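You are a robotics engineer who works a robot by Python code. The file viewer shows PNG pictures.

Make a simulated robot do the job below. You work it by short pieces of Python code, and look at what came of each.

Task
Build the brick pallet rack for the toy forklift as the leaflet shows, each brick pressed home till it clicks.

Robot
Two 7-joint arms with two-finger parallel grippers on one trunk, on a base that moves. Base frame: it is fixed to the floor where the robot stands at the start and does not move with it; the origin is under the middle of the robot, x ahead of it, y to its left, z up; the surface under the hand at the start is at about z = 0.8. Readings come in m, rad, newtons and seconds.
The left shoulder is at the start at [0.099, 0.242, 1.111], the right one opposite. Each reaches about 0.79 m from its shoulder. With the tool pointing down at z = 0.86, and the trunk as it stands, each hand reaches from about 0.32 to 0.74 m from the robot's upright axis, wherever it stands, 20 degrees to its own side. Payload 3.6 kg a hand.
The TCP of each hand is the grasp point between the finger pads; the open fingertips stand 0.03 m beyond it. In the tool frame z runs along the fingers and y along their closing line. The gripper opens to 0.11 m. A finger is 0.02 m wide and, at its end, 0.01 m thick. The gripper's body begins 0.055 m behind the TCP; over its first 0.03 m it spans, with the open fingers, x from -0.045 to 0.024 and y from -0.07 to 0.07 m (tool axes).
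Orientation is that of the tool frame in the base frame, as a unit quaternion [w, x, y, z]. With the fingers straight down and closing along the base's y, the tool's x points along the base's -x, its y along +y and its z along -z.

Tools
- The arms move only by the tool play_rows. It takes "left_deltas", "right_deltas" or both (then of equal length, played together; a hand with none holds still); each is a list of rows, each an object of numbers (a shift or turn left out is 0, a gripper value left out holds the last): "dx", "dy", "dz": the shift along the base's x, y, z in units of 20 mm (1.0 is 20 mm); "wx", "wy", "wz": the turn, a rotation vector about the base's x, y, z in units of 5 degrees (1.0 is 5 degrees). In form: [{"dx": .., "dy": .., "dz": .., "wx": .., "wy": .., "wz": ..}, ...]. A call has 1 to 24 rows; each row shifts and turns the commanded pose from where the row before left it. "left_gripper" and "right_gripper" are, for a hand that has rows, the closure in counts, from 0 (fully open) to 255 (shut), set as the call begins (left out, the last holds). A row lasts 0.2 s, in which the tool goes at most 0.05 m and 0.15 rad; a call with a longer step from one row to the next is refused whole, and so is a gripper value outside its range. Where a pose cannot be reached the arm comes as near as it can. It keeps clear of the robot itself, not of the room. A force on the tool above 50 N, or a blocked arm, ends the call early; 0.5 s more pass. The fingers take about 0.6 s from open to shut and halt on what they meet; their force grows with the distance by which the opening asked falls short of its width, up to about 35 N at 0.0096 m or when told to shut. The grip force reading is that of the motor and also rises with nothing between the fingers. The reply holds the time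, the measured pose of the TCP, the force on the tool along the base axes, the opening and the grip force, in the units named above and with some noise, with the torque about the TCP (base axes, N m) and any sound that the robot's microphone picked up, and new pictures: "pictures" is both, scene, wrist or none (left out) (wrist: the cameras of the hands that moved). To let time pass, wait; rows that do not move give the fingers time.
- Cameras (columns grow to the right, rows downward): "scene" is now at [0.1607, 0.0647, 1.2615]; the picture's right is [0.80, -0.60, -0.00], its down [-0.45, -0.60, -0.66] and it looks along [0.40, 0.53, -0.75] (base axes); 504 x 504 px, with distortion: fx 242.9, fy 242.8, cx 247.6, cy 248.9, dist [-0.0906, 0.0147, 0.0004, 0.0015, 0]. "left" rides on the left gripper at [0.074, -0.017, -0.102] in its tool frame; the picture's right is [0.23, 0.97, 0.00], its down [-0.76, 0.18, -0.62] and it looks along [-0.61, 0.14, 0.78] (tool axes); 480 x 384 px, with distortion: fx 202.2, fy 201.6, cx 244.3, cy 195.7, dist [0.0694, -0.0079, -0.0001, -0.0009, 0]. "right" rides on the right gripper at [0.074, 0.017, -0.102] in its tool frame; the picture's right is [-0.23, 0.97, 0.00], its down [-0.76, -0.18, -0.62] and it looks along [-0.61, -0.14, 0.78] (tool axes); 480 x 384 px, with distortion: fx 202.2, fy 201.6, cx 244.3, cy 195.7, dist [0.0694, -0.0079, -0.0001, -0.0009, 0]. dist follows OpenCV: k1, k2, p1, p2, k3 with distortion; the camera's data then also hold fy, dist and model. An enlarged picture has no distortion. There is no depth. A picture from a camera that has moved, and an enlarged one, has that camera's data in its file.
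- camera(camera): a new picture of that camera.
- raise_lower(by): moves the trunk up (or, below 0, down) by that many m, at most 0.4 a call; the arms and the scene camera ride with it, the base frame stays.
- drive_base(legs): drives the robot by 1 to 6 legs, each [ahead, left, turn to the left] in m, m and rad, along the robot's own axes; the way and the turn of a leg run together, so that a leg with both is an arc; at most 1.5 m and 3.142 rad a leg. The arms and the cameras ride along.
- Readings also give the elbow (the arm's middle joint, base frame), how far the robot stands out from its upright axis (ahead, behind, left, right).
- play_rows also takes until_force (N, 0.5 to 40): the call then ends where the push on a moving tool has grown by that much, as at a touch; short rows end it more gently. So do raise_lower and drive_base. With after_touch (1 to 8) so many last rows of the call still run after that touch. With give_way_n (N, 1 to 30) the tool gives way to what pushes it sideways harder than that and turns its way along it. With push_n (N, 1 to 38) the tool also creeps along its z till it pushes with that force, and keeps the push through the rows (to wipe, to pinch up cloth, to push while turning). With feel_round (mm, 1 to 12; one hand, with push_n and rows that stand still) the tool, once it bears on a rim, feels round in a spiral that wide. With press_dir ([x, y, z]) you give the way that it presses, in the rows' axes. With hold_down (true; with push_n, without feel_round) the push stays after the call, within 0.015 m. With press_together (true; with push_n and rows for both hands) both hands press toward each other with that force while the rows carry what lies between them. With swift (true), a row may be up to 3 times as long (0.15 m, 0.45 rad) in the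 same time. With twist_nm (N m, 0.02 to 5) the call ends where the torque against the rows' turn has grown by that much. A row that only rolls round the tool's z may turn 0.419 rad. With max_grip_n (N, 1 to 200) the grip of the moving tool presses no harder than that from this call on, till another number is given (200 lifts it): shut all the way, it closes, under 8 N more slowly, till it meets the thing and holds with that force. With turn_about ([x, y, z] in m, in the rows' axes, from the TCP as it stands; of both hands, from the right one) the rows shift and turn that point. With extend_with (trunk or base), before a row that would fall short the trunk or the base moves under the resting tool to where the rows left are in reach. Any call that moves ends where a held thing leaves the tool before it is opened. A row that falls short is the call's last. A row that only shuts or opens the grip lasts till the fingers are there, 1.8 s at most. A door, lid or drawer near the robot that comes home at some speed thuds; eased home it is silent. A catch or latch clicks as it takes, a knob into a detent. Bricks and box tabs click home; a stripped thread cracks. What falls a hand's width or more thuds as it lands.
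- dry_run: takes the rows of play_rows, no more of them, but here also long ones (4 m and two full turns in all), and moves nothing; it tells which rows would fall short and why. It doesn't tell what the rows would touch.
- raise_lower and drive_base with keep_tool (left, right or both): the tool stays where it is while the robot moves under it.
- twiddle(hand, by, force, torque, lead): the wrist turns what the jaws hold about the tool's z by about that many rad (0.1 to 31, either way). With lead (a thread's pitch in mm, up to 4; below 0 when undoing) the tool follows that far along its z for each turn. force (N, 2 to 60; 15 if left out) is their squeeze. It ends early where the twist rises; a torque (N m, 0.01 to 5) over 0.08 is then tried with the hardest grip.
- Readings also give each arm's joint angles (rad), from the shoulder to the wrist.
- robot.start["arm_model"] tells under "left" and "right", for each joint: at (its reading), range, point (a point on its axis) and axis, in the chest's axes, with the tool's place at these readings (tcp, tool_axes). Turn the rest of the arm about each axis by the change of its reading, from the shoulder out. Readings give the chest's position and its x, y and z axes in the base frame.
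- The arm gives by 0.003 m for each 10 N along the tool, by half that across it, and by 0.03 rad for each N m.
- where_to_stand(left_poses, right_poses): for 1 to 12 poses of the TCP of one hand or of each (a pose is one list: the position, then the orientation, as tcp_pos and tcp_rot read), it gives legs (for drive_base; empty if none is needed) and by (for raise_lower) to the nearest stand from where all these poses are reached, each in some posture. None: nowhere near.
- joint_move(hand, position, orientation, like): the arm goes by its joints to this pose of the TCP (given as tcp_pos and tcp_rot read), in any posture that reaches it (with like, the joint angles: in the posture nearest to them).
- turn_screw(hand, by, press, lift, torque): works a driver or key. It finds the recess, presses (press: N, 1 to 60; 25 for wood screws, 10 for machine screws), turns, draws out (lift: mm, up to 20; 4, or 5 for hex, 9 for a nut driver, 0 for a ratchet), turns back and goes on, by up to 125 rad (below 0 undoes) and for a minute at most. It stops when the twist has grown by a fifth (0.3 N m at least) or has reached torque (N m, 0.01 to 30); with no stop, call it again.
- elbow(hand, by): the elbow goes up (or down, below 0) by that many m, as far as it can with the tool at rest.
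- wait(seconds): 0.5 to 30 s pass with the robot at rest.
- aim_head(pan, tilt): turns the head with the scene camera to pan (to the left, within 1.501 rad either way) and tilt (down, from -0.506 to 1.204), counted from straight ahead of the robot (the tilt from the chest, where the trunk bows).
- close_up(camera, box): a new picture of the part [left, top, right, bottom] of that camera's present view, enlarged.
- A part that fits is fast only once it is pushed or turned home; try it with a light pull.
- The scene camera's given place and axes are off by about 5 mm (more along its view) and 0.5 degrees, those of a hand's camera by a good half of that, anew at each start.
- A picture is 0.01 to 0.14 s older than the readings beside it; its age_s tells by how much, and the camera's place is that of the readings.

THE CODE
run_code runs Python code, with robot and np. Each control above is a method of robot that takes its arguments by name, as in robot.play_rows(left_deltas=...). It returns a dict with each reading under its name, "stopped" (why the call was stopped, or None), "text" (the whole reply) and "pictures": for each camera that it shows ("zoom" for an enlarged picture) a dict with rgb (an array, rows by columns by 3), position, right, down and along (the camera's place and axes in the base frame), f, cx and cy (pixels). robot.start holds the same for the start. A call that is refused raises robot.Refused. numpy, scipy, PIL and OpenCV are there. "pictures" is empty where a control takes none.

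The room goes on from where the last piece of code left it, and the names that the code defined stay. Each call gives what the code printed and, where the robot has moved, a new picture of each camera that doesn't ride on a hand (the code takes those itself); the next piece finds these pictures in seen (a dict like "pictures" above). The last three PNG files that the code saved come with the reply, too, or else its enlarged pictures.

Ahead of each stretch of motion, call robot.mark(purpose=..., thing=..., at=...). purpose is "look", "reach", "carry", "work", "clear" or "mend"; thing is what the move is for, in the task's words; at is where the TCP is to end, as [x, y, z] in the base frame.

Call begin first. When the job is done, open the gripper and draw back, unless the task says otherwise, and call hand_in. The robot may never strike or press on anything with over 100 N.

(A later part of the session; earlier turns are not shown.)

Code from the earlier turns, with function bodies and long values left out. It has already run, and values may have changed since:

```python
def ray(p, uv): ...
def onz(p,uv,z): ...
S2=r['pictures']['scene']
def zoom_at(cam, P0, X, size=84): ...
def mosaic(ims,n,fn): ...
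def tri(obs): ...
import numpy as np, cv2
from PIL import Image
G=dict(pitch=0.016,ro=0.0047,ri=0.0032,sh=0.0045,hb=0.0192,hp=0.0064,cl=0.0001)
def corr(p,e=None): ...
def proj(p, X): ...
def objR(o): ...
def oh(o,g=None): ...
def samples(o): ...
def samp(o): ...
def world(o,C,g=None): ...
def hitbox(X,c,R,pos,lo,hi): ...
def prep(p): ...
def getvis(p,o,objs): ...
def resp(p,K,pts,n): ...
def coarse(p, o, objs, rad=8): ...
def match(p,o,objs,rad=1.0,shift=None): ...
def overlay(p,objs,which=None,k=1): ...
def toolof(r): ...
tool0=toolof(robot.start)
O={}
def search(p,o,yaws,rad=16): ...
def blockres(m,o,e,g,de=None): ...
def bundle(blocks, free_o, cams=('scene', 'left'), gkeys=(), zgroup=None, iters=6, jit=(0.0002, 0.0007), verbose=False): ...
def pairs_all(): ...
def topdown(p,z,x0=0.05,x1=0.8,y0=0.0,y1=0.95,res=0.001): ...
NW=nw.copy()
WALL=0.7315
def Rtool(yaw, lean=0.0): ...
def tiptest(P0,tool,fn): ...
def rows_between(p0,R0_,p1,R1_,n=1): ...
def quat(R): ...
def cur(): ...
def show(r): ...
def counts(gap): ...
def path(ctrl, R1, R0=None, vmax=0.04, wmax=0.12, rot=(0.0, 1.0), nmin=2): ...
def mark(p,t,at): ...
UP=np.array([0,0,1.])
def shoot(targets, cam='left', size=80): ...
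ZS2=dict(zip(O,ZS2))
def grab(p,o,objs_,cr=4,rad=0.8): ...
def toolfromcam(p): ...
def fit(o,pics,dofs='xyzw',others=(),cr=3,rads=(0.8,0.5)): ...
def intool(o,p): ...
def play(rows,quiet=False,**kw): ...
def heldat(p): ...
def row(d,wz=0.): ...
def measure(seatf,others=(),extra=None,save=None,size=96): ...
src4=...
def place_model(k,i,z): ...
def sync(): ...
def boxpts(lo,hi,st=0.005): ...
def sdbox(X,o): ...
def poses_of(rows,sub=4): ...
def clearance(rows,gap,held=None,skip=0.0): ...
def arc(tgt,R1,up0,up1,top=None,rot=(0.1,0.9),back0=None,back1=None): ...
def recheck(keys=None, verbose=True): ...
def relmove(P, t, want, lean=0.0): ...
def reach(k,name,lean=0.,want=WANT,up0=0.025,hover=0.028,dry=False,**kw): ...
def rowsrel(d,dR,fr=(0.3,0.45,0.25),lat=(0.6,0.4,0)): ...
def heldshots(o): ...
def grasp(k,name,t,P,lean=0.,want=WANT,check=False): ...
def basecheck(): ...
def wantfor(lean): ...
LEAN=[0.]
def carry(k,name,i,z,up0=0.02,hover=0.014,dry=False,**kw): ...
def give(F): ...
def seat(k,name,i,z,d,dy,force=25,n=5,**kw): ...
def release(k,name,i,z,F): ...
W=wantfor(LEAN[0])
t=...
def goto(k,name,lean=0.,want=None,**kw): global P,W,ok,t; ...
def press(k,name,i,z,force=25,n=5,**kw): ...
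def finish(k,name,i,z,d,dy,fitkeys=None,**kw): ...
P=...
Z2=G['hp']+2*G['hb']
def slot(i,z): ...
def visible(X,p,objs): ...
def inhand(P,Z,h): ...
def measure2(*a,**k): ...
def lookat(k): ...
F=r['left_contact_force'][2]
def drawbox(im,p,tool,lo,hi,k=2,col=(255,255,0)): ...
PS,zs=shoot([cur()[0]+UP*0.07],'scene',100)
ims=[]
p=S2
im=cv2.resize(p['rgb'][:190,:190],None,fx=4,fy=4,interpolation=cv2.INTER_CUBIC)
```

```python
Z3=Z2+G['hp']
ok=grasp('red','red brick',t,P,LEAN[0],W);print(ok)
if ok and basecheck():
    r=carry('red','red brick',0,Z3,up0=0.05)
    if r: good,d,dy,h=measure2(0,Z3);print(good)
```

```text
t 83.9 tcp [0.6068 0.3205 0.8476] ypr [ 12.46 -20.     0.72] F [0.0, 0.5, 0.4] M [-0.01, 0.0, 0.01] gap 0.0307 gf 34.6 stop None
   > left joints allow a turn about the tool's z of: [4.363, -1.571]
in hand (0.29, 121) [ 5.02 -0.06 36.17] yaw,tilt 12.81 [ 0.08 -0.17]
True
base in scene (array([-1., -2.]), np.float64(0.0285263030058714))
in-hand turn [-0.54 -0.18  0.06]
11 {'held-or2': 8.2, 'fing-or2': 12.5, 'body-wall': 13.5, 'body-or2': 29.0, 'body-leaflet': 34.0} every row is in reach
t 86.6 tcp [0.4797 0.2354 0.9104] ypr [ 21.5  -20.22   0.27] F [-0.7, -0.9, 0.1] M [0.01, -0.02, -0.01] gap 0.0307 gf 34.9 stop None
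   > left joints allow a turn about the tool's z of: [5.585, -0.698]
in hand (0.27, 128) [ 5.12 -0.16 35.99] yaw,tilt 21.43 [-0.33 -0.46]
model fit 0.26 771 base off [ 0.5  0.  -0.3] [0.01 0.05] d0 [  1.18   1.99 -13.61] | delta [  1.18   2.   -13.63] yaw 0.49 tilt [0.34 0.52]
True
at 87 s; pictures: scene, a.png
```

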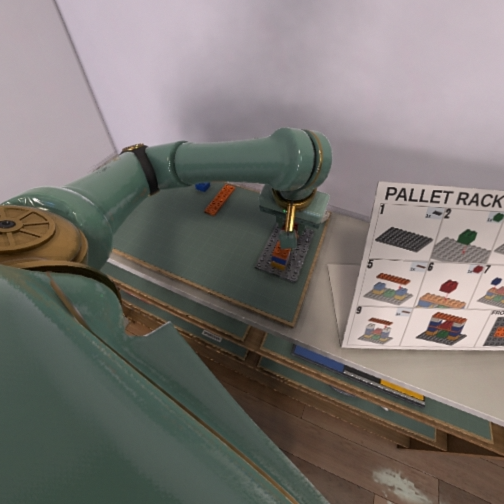

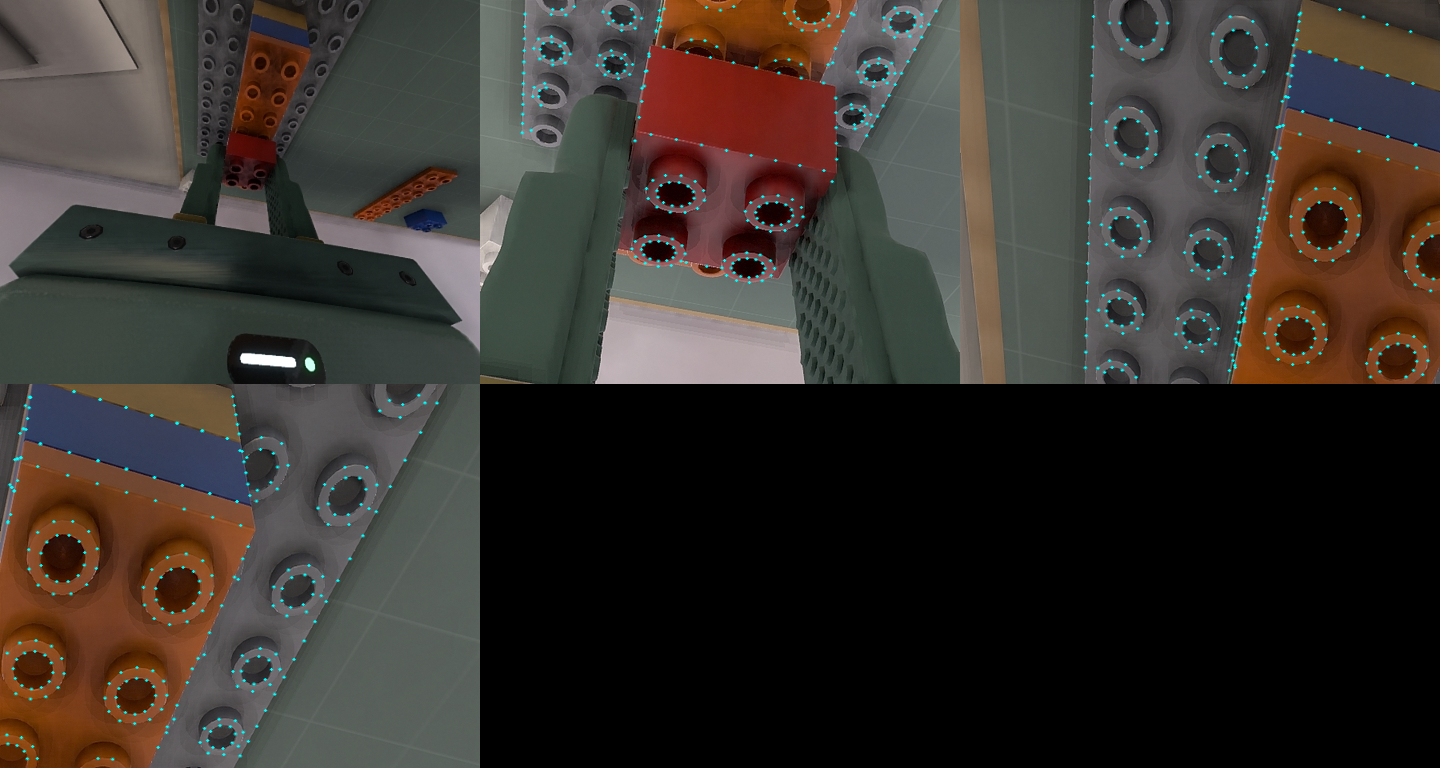

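```python
if finish('red','red brick',0,Z3,d,dy): goto('blueC','blue brick',9,up0=0.034)
```

```text
t 87.3 tcp [0.48   0.237  0.9032] ypr [ 22.07 -20.15   0.42] F [0.1, -0.3, 0.0] M [0.03, 0.0, 0.0] gap 0.0307 gf 35.1 stop None
   > left joints allow a turn about the tool's z of: [5.585, -0.698]
in hand (0.25, 128) [ 5.02 -0.1  36.14] yaw,tilt 22.05 [-0.14 -0.39]
model fit 0.29 770 base off [ 1.8  1.4 -0. ] [0.09 0.03] d0 [-0.35 -0.76 -5.28] | delta [-0.32 -0.77 -5.3 ] yaw -0.05 tilt [0.23 0.42]
t 88.0 tcp [0.4809 0.2373 0.8994] ypr [ 22.09 -20.24   0.28] F [-0.6, -1.0, 0.7] M [-0.02, 0.0, -0.03] gap 0.0307 gf 35.3 stop None
   > left joints allow a turn about the tool's z of: [5.585, -0.698]
in hand (0.25, 125) [ 5.09 -0.16 36.05] yaw,tilt 21.96 [-0.29 -0.34]
model fit 0.3 755 base off [ 0.5 -0.3 -0.3] [0.07 0.06] d0 [-0.22 -0.01 -3.39] | delta [-0.22 -0.04 -3.37] yaw 0.06 tilt [0.36 0.4 ]
t 89.1 tcp [0.4801 0.2367 0.8973] ypr [ 21.96 -20.49   0.37] F [-1.5, 0.0, 24.2] M [0.11, 0.22, 0.01] gap 0.0307 gf 35.1 stop None
   > left joints allow a turn about the tool's z of: [5.411, -0.698]
   > heard: click
in hand (0.26, 127) [ 4.96 -0.11 36.17] yaw,tilt 22.13 [-0.14 -0.73]
model fit 0.31 770 base off [0.2 0.1 0.8] [ 0.07 -0.04] d0 [-0.41 -0.12  0.09] | delta [-0.4  -0.15  0.1 ] yaw 0.01 tilt [0.21 0.69]
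clicked True True
eased [0.0, -2.2, 5.7]
t 90.8 tcp [0.4808 0.2386 0.897 ] ypr [ 22.07 -20.26   0.4 ] F [0.4, -0.4, 0.3] M [-0.03, 0.03, 0.02] gap 0.0525 gf 0.0 stop None
   > left joints allow a turn about the tool's z of: [5.585, -0.698]
15 {'fing-red': 4.6, 'fing-or2': 8.2, 'fing-blueC': 10.0, 'body-wall': 29.2, 'body-leaflet': 34.5} every row is in reach
t 94.3 tcp [0.4848 0.5625 0.8747] ypr [19.64 -8.98  0.08] F [-0.2, -0.2, 0.1] M [0.0, 0.0, 0.03] gap 0.0525 gf 0.1 stop None
   > left joints allow a turn about the tool's z of: [4.014, -1.92]
blueC score 0.0296 (0.35, 158) off [0.2 0.2 0.1] -0.13 intool [ 5.4  0.4 64.1]
True [ 0.00074677  0.00086722 -0.02668085]
at 94 s; pictures: scene, b.png, a.png
```

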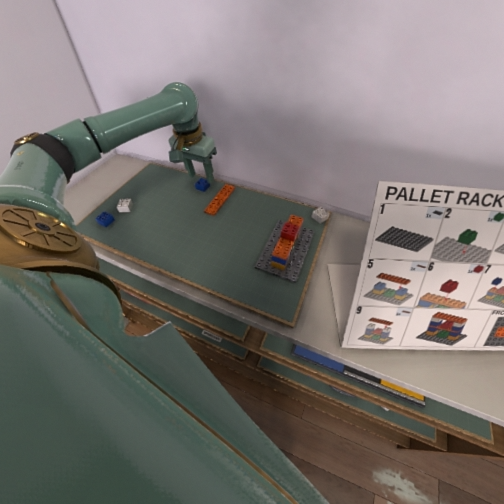

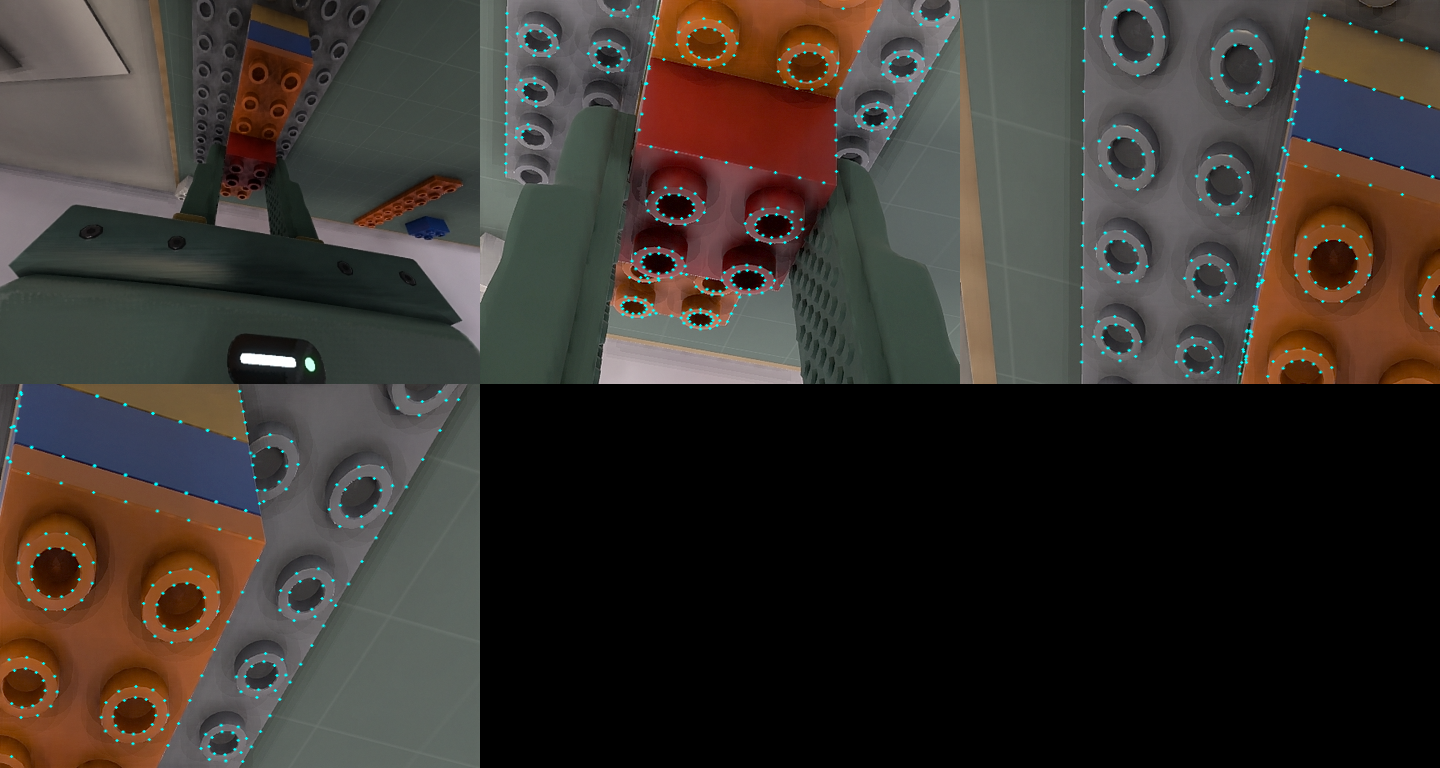

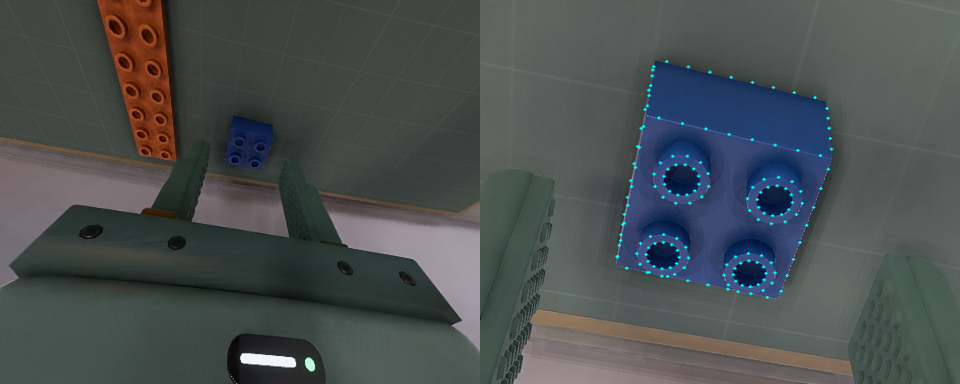

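```python
ok=grasp('blueC','blue brick',t,P,LEAN[0],W);print(ok)
if ok and basecheck():
    r=carry('blueC','blue brick',3,Z3,up0=0.03)
    if r: good,d,dy,h=measure2(3,Z3);print(good)
post=dict(O['blueC'],pos=slot(3,Z3),yaw=O['base']['yaw'])
Bd=np.vstack([boxpts([-.045,-.07,-.085],[.024,.07,-.055],.01),boxpts([-.045,-.045,-.24],[.045,.045,-.085],.015)])
Cm=boxpts([.06,-.037,-.13],[.1,0.0,-.092],.006)
o=O['white2']
for ln in(14,18,22,26,30):
    R1=Rtool(o['yaw'],np.radians(ln));g=o['pos']-R1@wantfor(np.radians(ln))-UP*0.0015
    print(ln,'wall',round(WALL-((Bd@R1.T+g)@NW).max(),4),'cam-post',sdbox(Cm@R1.T+g,post).min().round(4),'body-post',sdbox(Bd@R1.T+g,post).min().round(4))
```

```text
t 96.6 tcp [0.4857 0.5629 0.8491] ypr [19.5  -8.86  0.11] F [0.6, 1.2, 0.4] M [-0.05, -0.01, -0.03] gap 0.0304 gf 35.4 stop None
   > left joints allow a turn about the tool's z of: [4.014, -2.094]
in hand (0.24, 128) [ 1.3  -0.16 37.68] yaw,tilt 19.63 [ 0.01 -0.4 ]
True
base in scene (array([-2.,  0.]), np.float64(0.028292782899283584))
in-hand turn [-0.17 -0.48  0.01]
13 {'held-or2': 8.2, 'held-blueD': 14.6, 'fing-or2': 14.6, 'held-red': 15.9, 'body-wall': 28.2} every row is in reach
t 99.5 tcp [0.5273 0.2538 0.91  ] ypr [ 2.185e+01 -9.000e+00  2.000e-02] F [0.3, 1.1, -0.1] M [0.02, -0.02, -0.03] gap 0.0307 gf 34.9 stop None
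   > left joints allow a turn about the tool's z of: [5.411, -0.873]
in hand (0.26, 126) [ 1.35 -0.05 37.78] yaw,tilt 22.01 [-0.19 -0.37]
model fit 0.32 817 base off [-0.7 -1.5  0.4] [-0.01  0.02] d0 [ -0.46   1.32 -12.31] | delta [ -0.49   1.28 -12.22] yaw 0.04 tilt [0.18 0.39]
True
14 wall -0.003 cam-post 0.0262 body-post 0.0342
18 wall 0.0024 cam-post 0.019 body-post 0.0276
22 wall 0.0079 cam-post 0.0124 body-post 0.0216
26 wall 0.0134 cam-post 0.0063 body-post 0.0154
30 wall 0.0188 cam-post 0.0017 body-post 0.0089
at 100 s; pictures: scene, a.png
```

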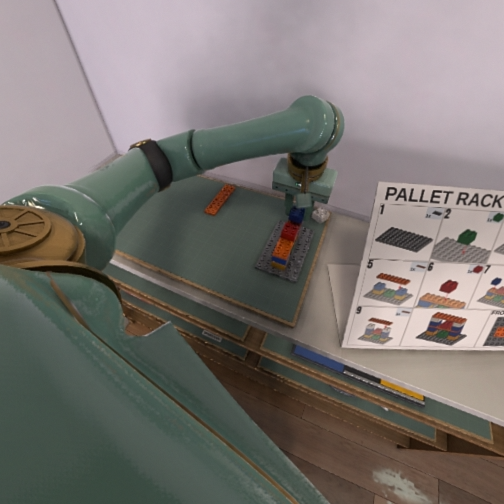

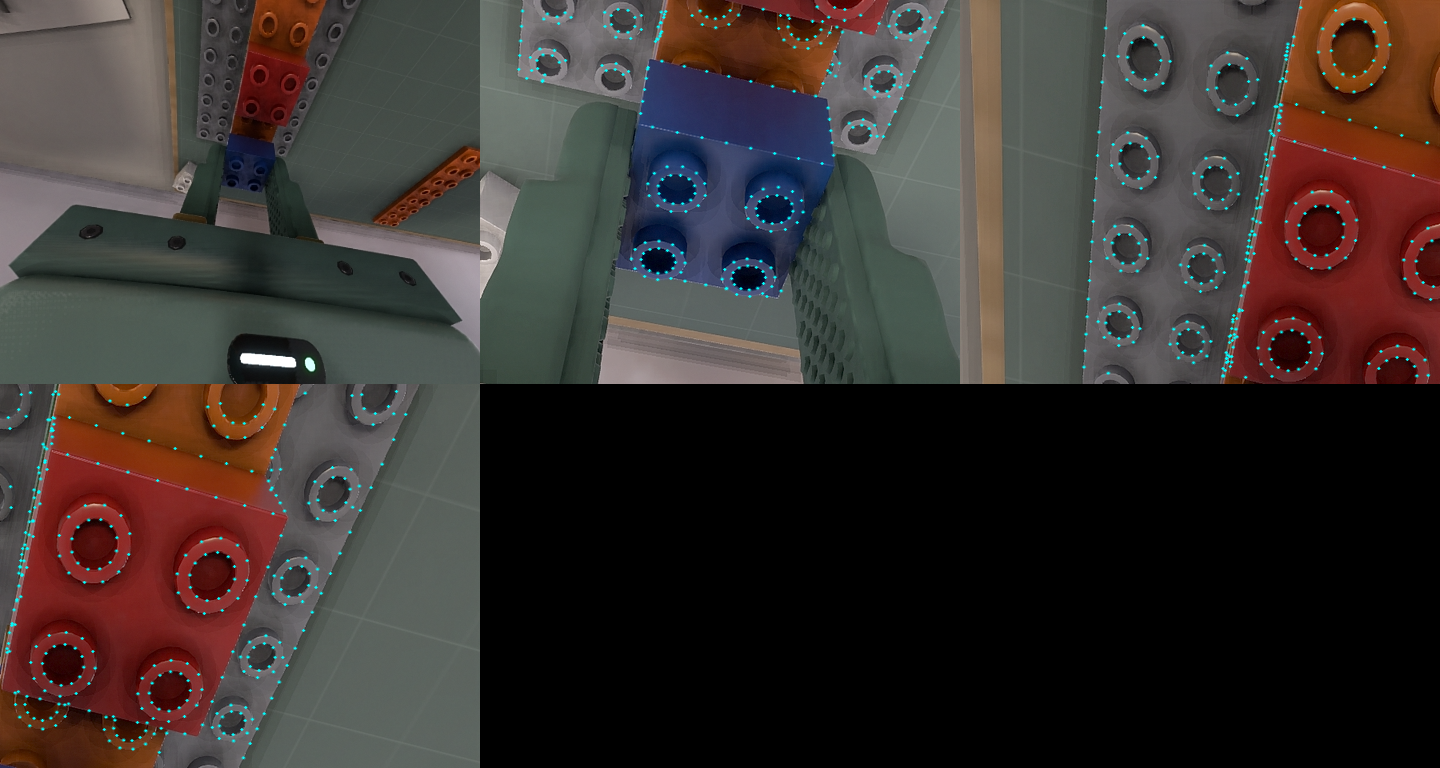

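```python
if finish('blueC','blue brick',3,Z3,d,dy): goto('blueA','blue brick',0,up0=0.04)
```

```text
t 100.2 tcp [0.5283 0.2567 0.9043] ypr [22.09 -8.86 -0.09] F [1.3, -0.2, -0.9] M [0.01, -0.02, 0.02] gap 0.0307 gf 35.9 stop None
   > left joints allow a turn about the tool's z of: [5.411, -0.873]
in hand (0.24, 127) [ 1.300e+00 -1.000e-02  3.782e+01] yaw,tilt 21.96 [-0.05 -0.46]
model fit 0.3 793 base off [0.9 1.6 0.3] [0.11 0.06] d0 [ 0.07 -0.46 -5.84] | delta [ 0.12 -0.49 -5.91] yaw -0.01 tilt [0.15 0.52]
t 100.9 tcp [0.5264 0.2549 0.9033] ypr [21.96 -9.24  0.08] F [2.2, 0.1, 2.9] M [0.06, -0.07, -0.02] gap 0.0307 gf 35.3 stop None
   > left joints allow a turn about the tool's z of: [5.411, -0.873]
in hand (0.26, 129) [ 1.34 -0.08 37.74] yaw,tilt 21.94 [-0.15 -0.77]
model fit 0.34 790 base off [0.  0.9 0.3] [ 0.11 -0.02] d0 [ 0.33  0.41 -4.1 ] | delta [ 0.34  0.36 -4.04] yaw 0.04 tilt [0.26 0.75]
not entered
at 101 s; pictures: scene, b.png
```

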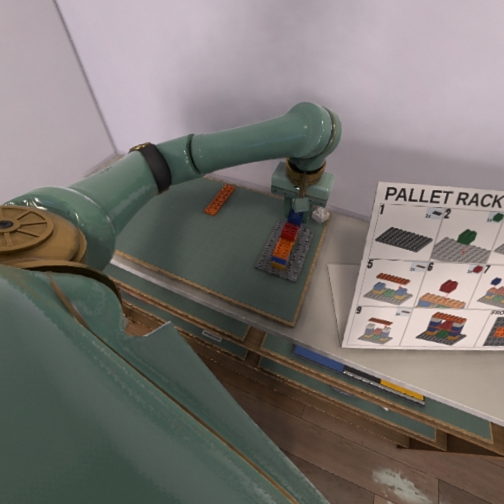

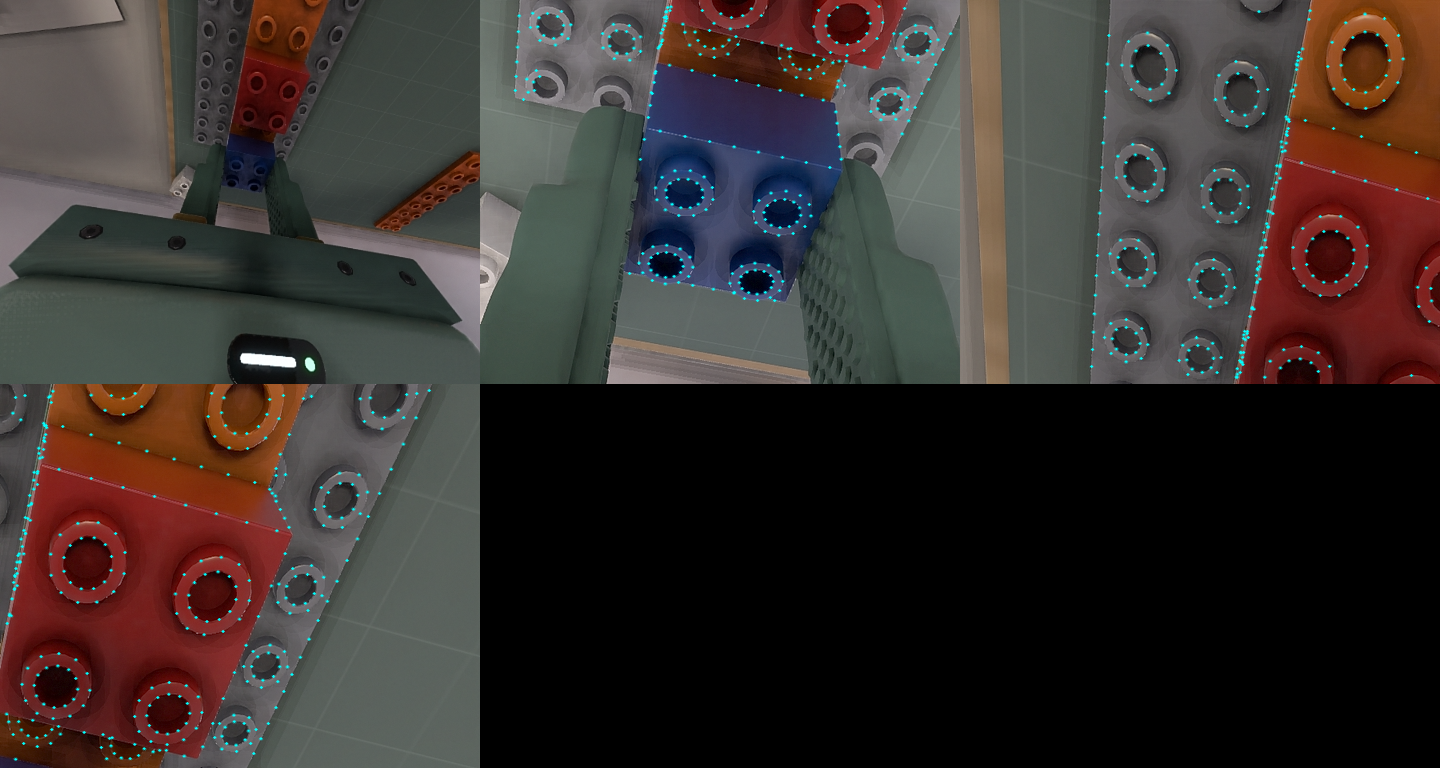

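```python
mark('work','blue brick',cur()[0]+[0.0004,0.0004,-0.004])
r=play([row([0.0006,0.0004,0.0002]),{}])
good,d,dy,h=measure2(3,Z3,save='b.png')
if good and np.linalg.norm(d[:2])<0.00045 and d[2]>-0.0039:
    if press('blueC','blue brick',3,Z3): goto('blueA','blue brick',0,up0=0.04)
```

```text
t 101.4 tcp [0.5269 0.2558 0.9018] ypr [ 2.185e+01 -9.000e+00  2.000e-02] F [-1.9, 1.2, 2.8] M [0.01, 0.06, -0.03] gap 0.0307 gf 35.0 stop None
   > left joints allow a turn about the tool's z of: [5.411, -0.873]
in hand (0.25, 133) [ 1.36 -0.1  37.71] yaw,tilt 21.91 [-0.25 -0.49]
model fit 0.35 787 base off [-1.4 -1.7 -0.5] [0.04 0.11] d0 [-0.16  0.09 -3.44] | delta [-0.19  0.04 -3.4 ] yaw 0.07 tilt [0.29 0.59]
t 102.6 tcp [0.5273 0.2549 0.8995] ypr [ 2.185e+01 -9.110e+00 -1.000e-02] F [-2.5, 0.7, 25.0] M [0.07, 0.31, 0.0] gap 0.0307 gf 34.9 stop None
   > left joints allow a turn about the tool's z of: [5.236, -1.047]
   > heard: click
in hand (0.27, 131) [ 1.32 -0.06 37.68] yaw,tilt 21.94 [-0.1  -0.61]
model fit 0.35 765 base off [-1.  -0.5  1.1] [0.08 0.03] d0 [-0.18  0.11 -0.29] | delta [-0.21  0.02 -0.15] yaw 0.09 tilt [0.18 0.64]
clicked True True
eased [-2.0, -0.4, 6.5]
t 104.3 tcp [0.5272 0.2563 0.8987] ypr [ 2.185e+01 -9.000e+00  2.000e-02] F [0.2, 0.5, 0.0] M [0.02, 0.01, -0.04] gap 0.0525 gf 0.1 stop None
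   > left joints allow a turn about the tool's z of: [5.411, -0.873]
19 {'fing-blueC': 6.4, 'fing-or2': 9.3, 'fing-blueA': 10.0, 'fing-blueD': 11.5} every row is in reach
t 108.4 tcp [0.2129 0.6365 0.8758] ypr [17.36  0.34  0.05] F [0.1, 0.8, -0.5] M [0.03, 0.01, 0.03] gap 0.0525 gf 0.0 stop None
   > left joints allow a turn about the tool's z of: [3.665, -3.316]
blueA score 0.0283 (0.34, 159) off [-0.9 -0.3  0.1] 0.04 intool [ 0.4 -0.5 64.3]
True [-0.00044977 -0.00055195 -0.02654498]
at 108 s; pictures: scene, b.png, a.png
```

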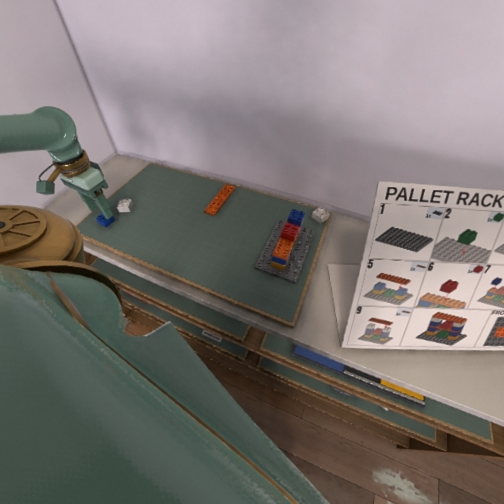

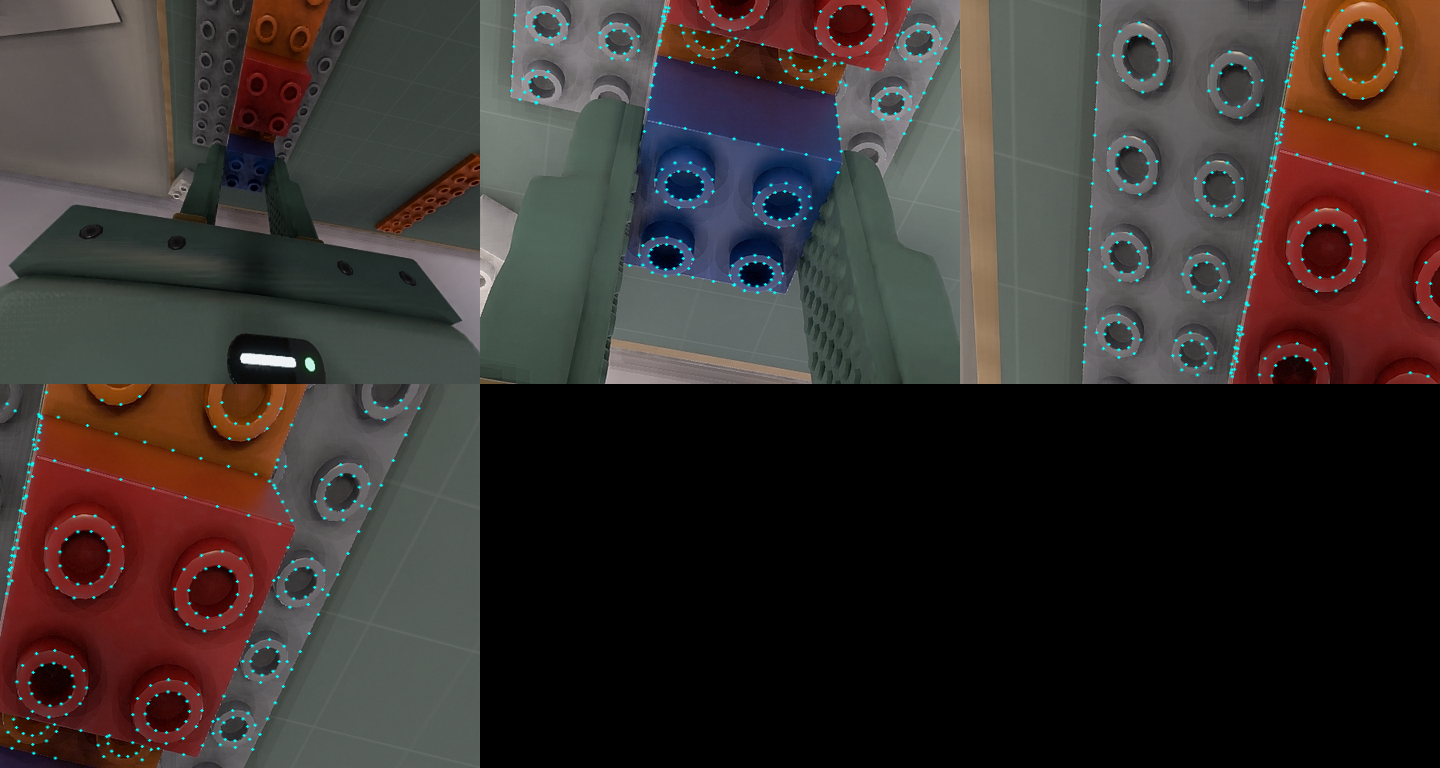

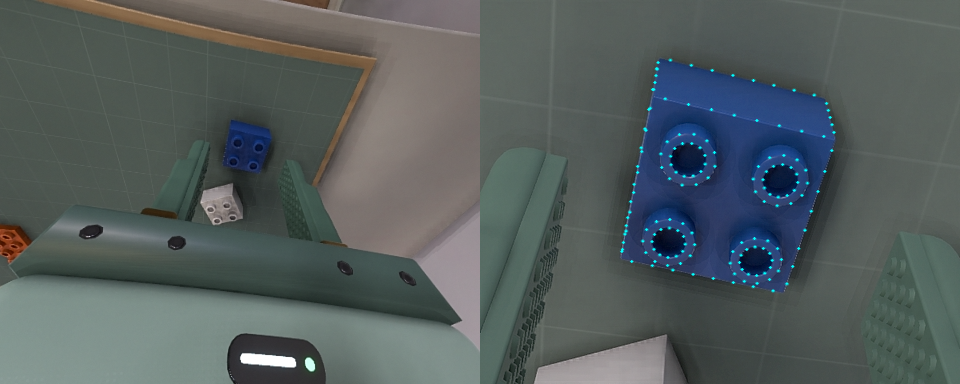

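```python
ok=grasp('blueA','blue brick',t,P,LEAN[0],W);print(ok)
if ok and basecheck():
    r=carry('blueA','blue brick',-3,Z3,up0=0.035)
    if r: good,d,dy,h=measure2(-3,Z3);print(good)
```

```text
t 110.2 tcp [0.2137 0.6339 0.8489] ypr [17.36  0.21  0.15] F [-0.1, 0.0, 0.7] M [0.03, 0.02, 0.01] gap 0.0303 gf 35.3 stop None
   > left joints allow a turn about the tool's z of: [3.491, -3.491]
in hand (0.27, 130) [-0.48 -0.12 37.09] yaw,tilt 17.41 [-0.06 -0.09]
True
base in scene (array([-1., -1.]), np.float64(0.028293877867207114))
in-hand turn [-0.17 -0.26  0.02]
18 {'held-or2': 8.3, 'held-blueB': 14.7, 'fing-or2': 15.5, 'held-red': 16.0, 'body-leaflet': 33.8} every row is in reach
t 114.2 tcp [0.4413 0.2225 0.9114] ypr [22.04  0.36 -0.05] F [1.3, -0.1, -0.5] M [-0.01, 0.01, -0.04] gap 0.0303 gf 34.6 stop None
   > left joints allow a turn about the tool's z of: [5.76, -0.698]
in hand (0.25, 122) [-0.5  -0.1  37.21] yaw,tilt 22.09 [-0.12 -0.07]
model fit 0.26 847 base off [ 1.5 -1.1 -0.8] [0.02 0.25] d0 [  0.02   0.17 -12.55] | delta [  0.16   0.22 -12.58] yaw -0.02 tilt [0.14 0.32]
True
at 114 s; pictures: scene, a.png
```

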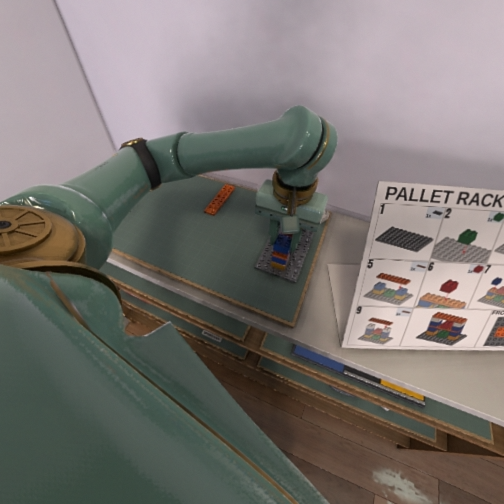

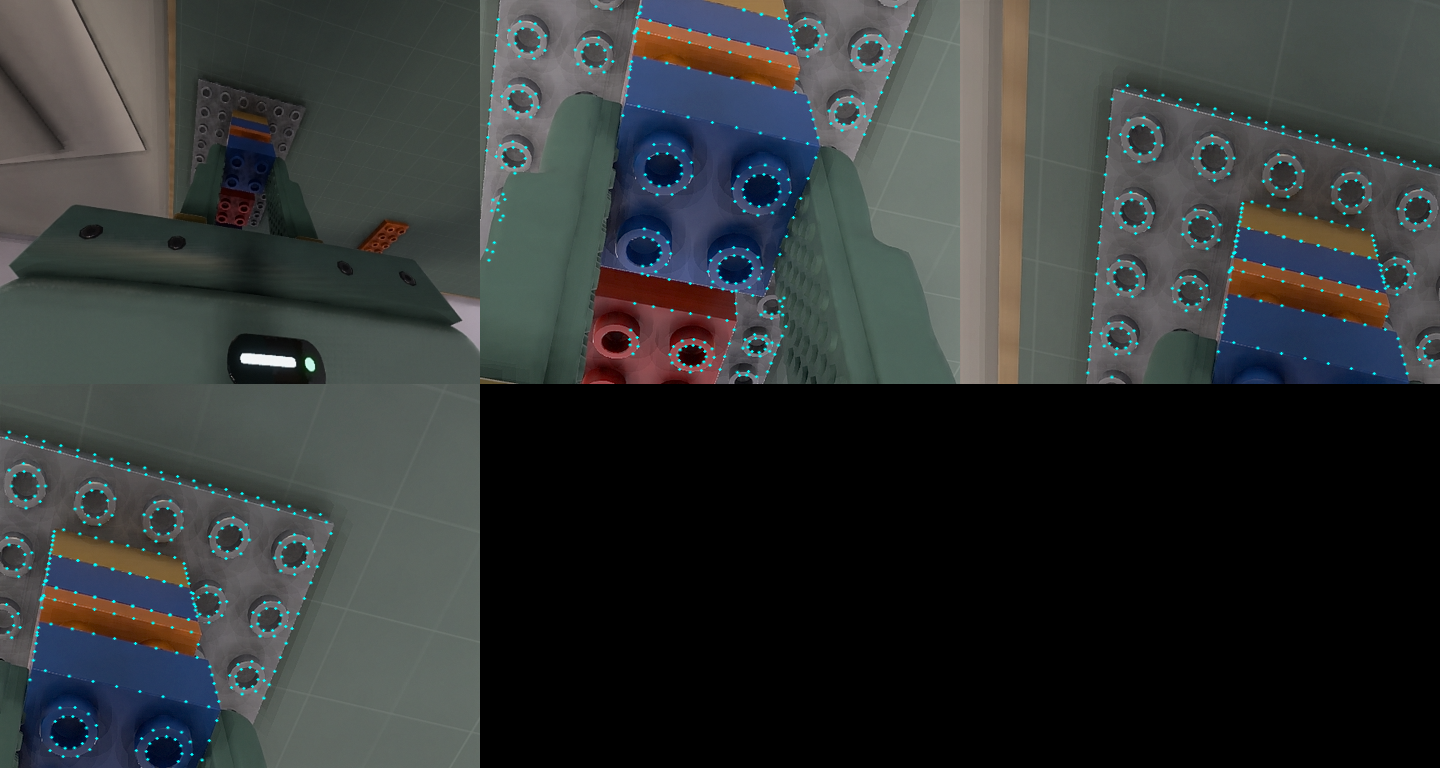

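```python
done=finish('blueA','blue brick',-3,Z3,d,dy)
src4b=src4[src4.index('def clearance'):src4.index('def arc')].replace("B=np.vstack([boxpts([-.045,-.07,-.115],[.026,.07,-.055],.012),boxpts([.055,-.04,-.135],[.105,.005,-.09],.012),boxpts([-.05,-.05,-.24],[.05,.05,-.115],.015)])","B=np.vstack([Bd,Cm])")
exec(src4b)
if done:
    for ln in(20,22,24):
        Wt=wantfor(np.radians(ln))+Rtool(0,np.radians(ln)).T@[0.002,0,0]
        print(ln);reach('white2','white brick',np.radians(ln),Wt,up0=0.03,dry=True)
```

```text
t 115.0 tcp [0.4424 0.2208 0.904 ] ypr [22.04  0.23  0.04] F [0.4, -0.3, -0.4] M [0.0, 0.0, 0.04] gap 0.0303 gf 34.7 stop None
   > left joints allow a turn about the tool's z of: [5.76, -0.698]
in hand (0.26, 137) [-0.5  -0.12 37.17] yaw,tilt 22.04 [-0.16 -0.11]
model fit 0.27 779 base off [-1.4  1.1  0.4] [-0.06  0.29] d0 [-0.05 -0.17 -6.01] | delta [ 0.08 -0.04 -6.11] yaw -0.0 tilt [0.1 0.4]
t 115.6 tcp [0.4415 0.2221 0.9022] ypr [22.26  0.13 -0.09] F [1.3, 0.2, 0.9] M [0.0, -0.04, 0.03] gap 0.0303 gf 34.7 stop None
   > left joints allow a turn about the tool's z of: [5.76, -0.698]
in hand (0.26, 135) [-0.53 -0.14 37.27] yaw,tilt 22.05 [-0.34 -0.15]
model fit 0.26 719 base off [0.6 0.3 0.6] [0.07 0.14] d0 [-0.24 -0.01 -3.27] | delta [-0.17 -0.04 -3.26] yaw 0.07 tilt [0.42 0.28]
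t 116.7 tcp [0.442  0.2214 0.8981] ypr [ 2.215e+01  2.000e-02 -1.100e-01] F [0.2, -0.7, 25.0] M [0.11, 0.08, -0.01] gap 0.0303 gf 34.9 stop None
   > left joints allow a turn about the tool's z of: [5.76, -0.698]
   > heard: click
in hand (0.26, 133) [-0.48 -0.15 37.17] yaw,tilt 21.99 [-0.51 -0.34]
model fit 0.25 710 base off [-0.3 -0.8  0.5] [-0.09  0.12] d0 [-0.15 -0.05  0.07] | delta [-0.14  0.02  0.16] yaw 0.07 tilt [0.42 0.45]
clicked True True
eased [-1.2, 1.2, 3.4]
t 118.4 tcp [0.4425 0.2207 0.8977] ypr [22.26  0.25 -0.07] F [-0.1, 0.8, -0.1] M [-0.02, 0.02, 0.05] gap 0.0522 gf 0.0 stop None
   > left joints allow a turn about the tool's z of: [5.76, -0.698]
20
11 {'body-wall': 6.9, 'fing-blueA': 9.3, 'fing-or2': 9.7, 'fing-white2': 10.0, 'fing-blueB': 11.9, 'body-red': 12.2, 'body-blueC': 16.1, 'fing-red': 17.4, 'body-leaflet': 24.8, 'body-or2': 31.4, 'body-blueA': 36.3, 'body-blueD': 39.8} every row is in reach
NOT RUN []
22
11 {'body-red': 7.5, 'fing-blueA': 9.3, 'body-wall': 9.6, 'fing-or2': 9.7, 'fing-white2': 10.0, 'fing-blueB': 11.9, 'body-blueC': 12.8, 'fing-red': 17.4, 'body-leaflet': 25.0, 'body-or2': 26.7, 'body-blueA': 32.6, 'body-blueD': 36.1} every row is in reach
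NOT RUN []
24
11 {'body-red': 2.6, 'fing-blueA': 9.3, 'fing-or2': 9.7, 'body-blueC': 9.9, 'fing-white2': 10.0, 'fing-blueB': 11.9, 'body-wall': 12.4, 'fing-red': 17.4, 'body-or2': 21.8, 'body-leaflet': 25.2, 'body-blueA': 28.8, 'body-blueD': 32.8} every row is in reach
NOT RUN ['body-red']
at 118 s; pictures: scene, b.png
```

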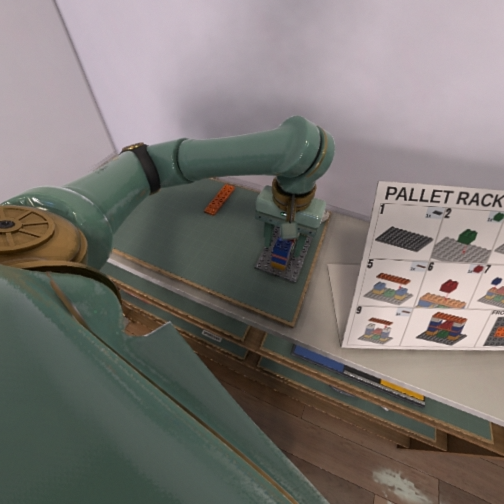

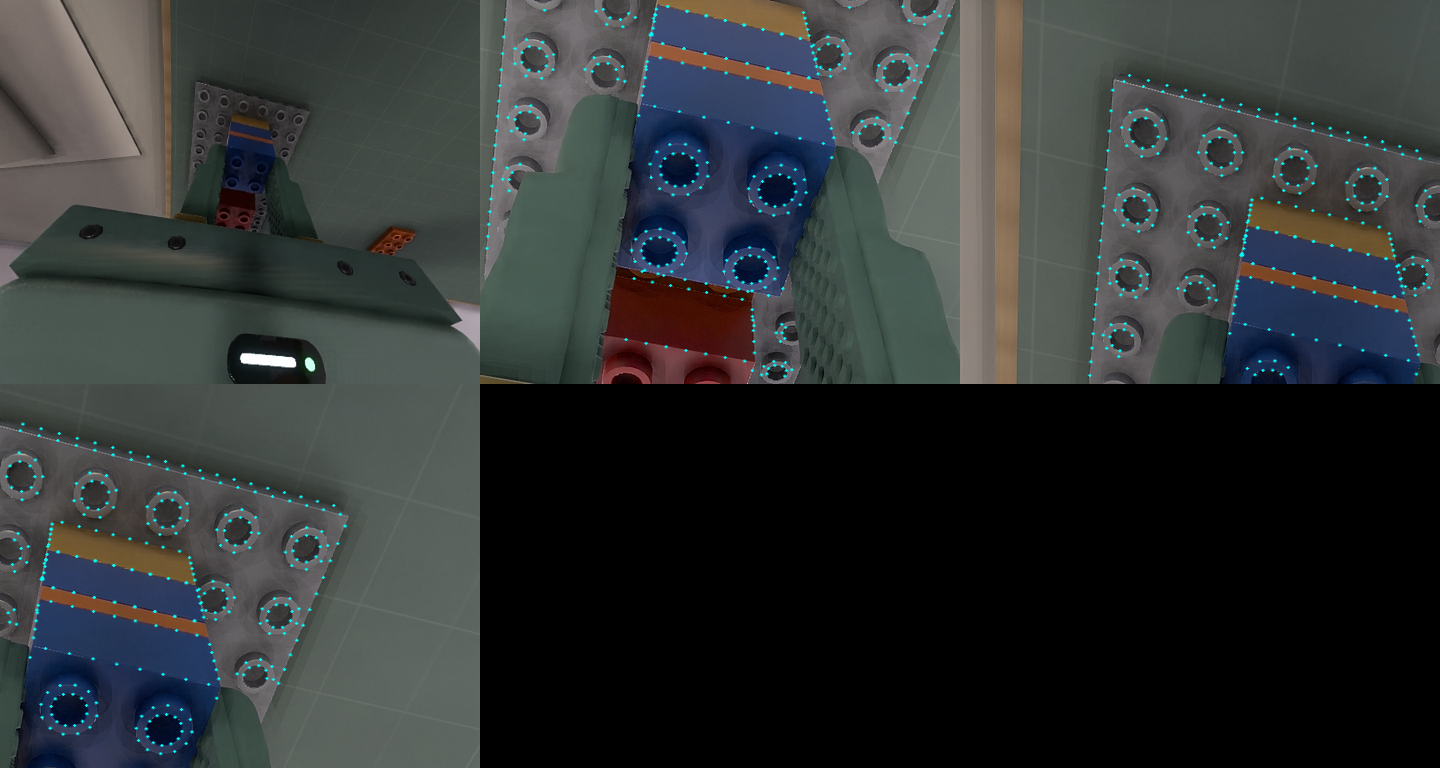

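```python
Wt=wantfor(np.radians(20))+Rtool(0,np.radians(20)).T@[0.002,0,-0.0008]
goto('white2','white brick',20,want=Wt,up0=0.03)
PS,zs=shoot([cur()[0]+UP*0.03],'scene',110)
Image.fromarray(cv2.resize(zs[0]['rgb'],None,fx=2,fy=2,interpolation=cv2.INTER_CUBIC)).save('b.png')
```

```text
11 {'body-wall': 6.9, 'fing-blueA': 9.3, 'fing-or2': 9.7, 'fing-white2': 10.0, 'fing-blueB': 11.9, 'body-red': 13.0, 'body-blueC': 16.8, 'fing-red': 17.4, 'body-leaflet': 24.8, 'body-or2': 32.2, 'body-blueA': 36.5} every row is in reach
t 121.0 tcp [0.622  0.249  0.8745] ypr [ -6.52 -19.96  -0.02] F [0.6, 0.0, -0.3] M [0.0, 0.0, -0.01] gap 0.0522 gf 0.1 stop None
   > left joints allow a turn about the tool's z of: [4.189, -2.793]
white2 score 0.0278 (0.35, 154) off [ 0.2 -1.2  0.2] 0.35 intool [10.5 -1.7 63.4]
True [ 0.00144366 -0.00184076 -0.02635142]
at 121 s; pictures: scene, a.png, b.png
```

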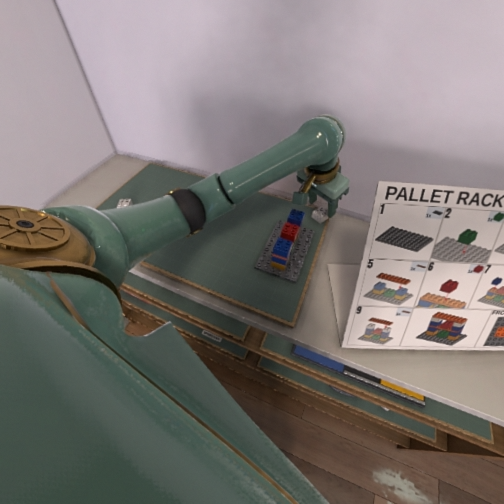

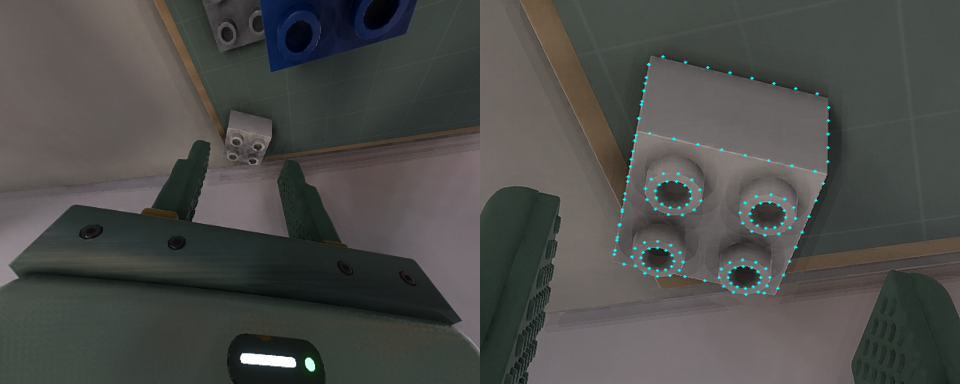

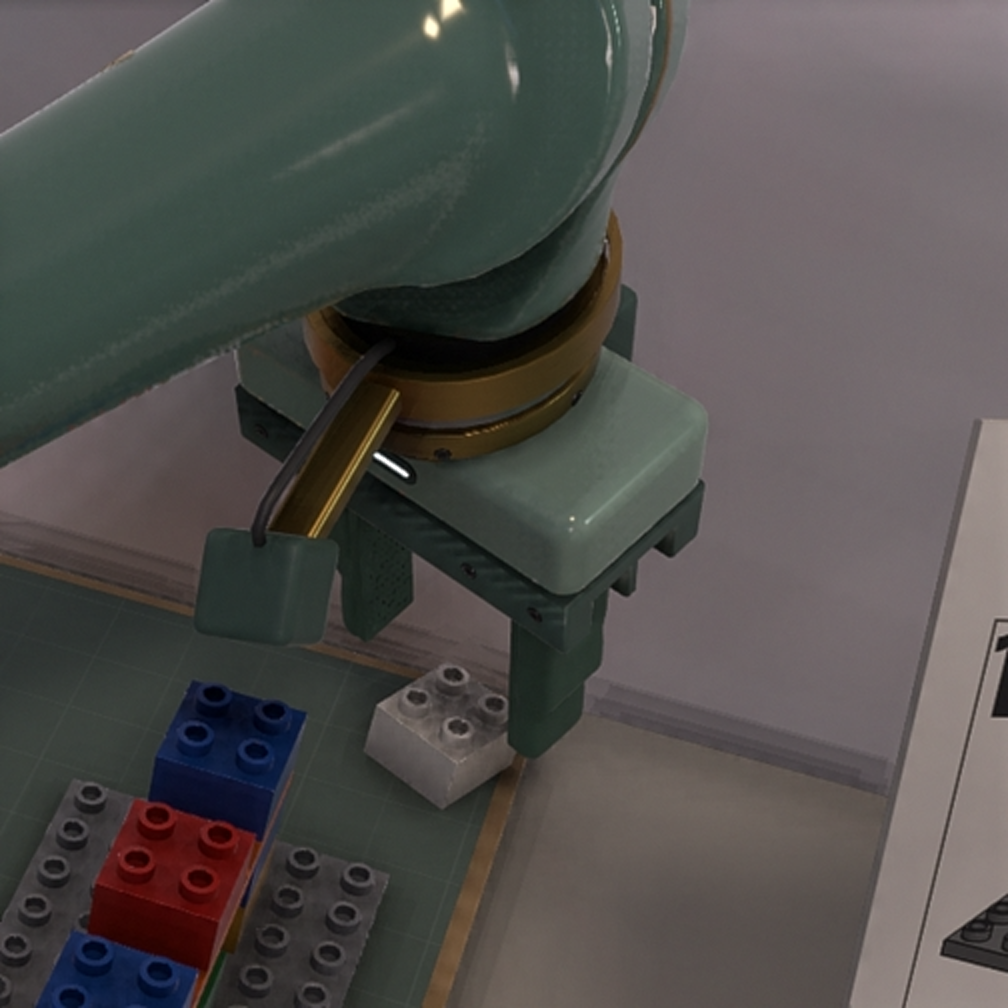

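```python
Z4=Z3+G['hb']
ok=grasp('white2','white brick',t,P,LEAN[0],W);print(ok)
if ok and basecheck():
    r=carry('white2','white brick',3,Z4,up0=0.07,rot=(0.2,0.9))
    if r: good,d,dy,h=measure2(3,Z4);print(good)
```

```text
t 123.0 tcp [0.6225 0.247  0.8478] ypr [ -5.99 -20.29   0.26] F [0.7, -0.8, -0.3] M [0.01, 0.02, -0.02] gap 0.031 gf 34.4 stop None
   > left joints allow a turn about the tool's z of: [4.014, -2.793]
in hand (0.31, 123) [ 1.69 -0.07 38.91] yaw,tilt -6.01 [0.08 0.16]
True
base in scene (array([-2., -1.]), np.float64(0.028146108612416933))
in-hand turn [-0.14  0.28 -0.15]
11 {'body-wall': 6.6, 'held-blueC': 8.3, 'fing-blueC': 13.9, 'body-red': 14.7, 'held-red': 18.1, 'body-blueC': 18.1, 'body-or2': 33.9, 'body-leaflet': 34.8, 'body-blueA': 37.7} every row is in reach
t 125.5 tcp [0.518  0.2541 0.9316] ypr [ 21.99 -20.07   0.09] F [-0.3, -0.3, 0.0] M [-0.04, 0.01, -0.01] gap 0.031 gf 34.6 stop None
   > left joints allow a turn about the tool's z of: [5.411, -0.698]
in hand (0.21, 122) [ 1.68 -0.13 38.96] yaw,tilt 21.73 [-0.2   0.14]
model fit 0.34 777 base off [-0.2  1.6  1.3] [-0.01 -0.03] d0 [  2.06   0.52 -12.82] | delta [  2.08   0.49 -12.79] yaw 0.38 tilt [ 0.19 -0.17]
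True
at 126 s; pictures: scene, a.png
```

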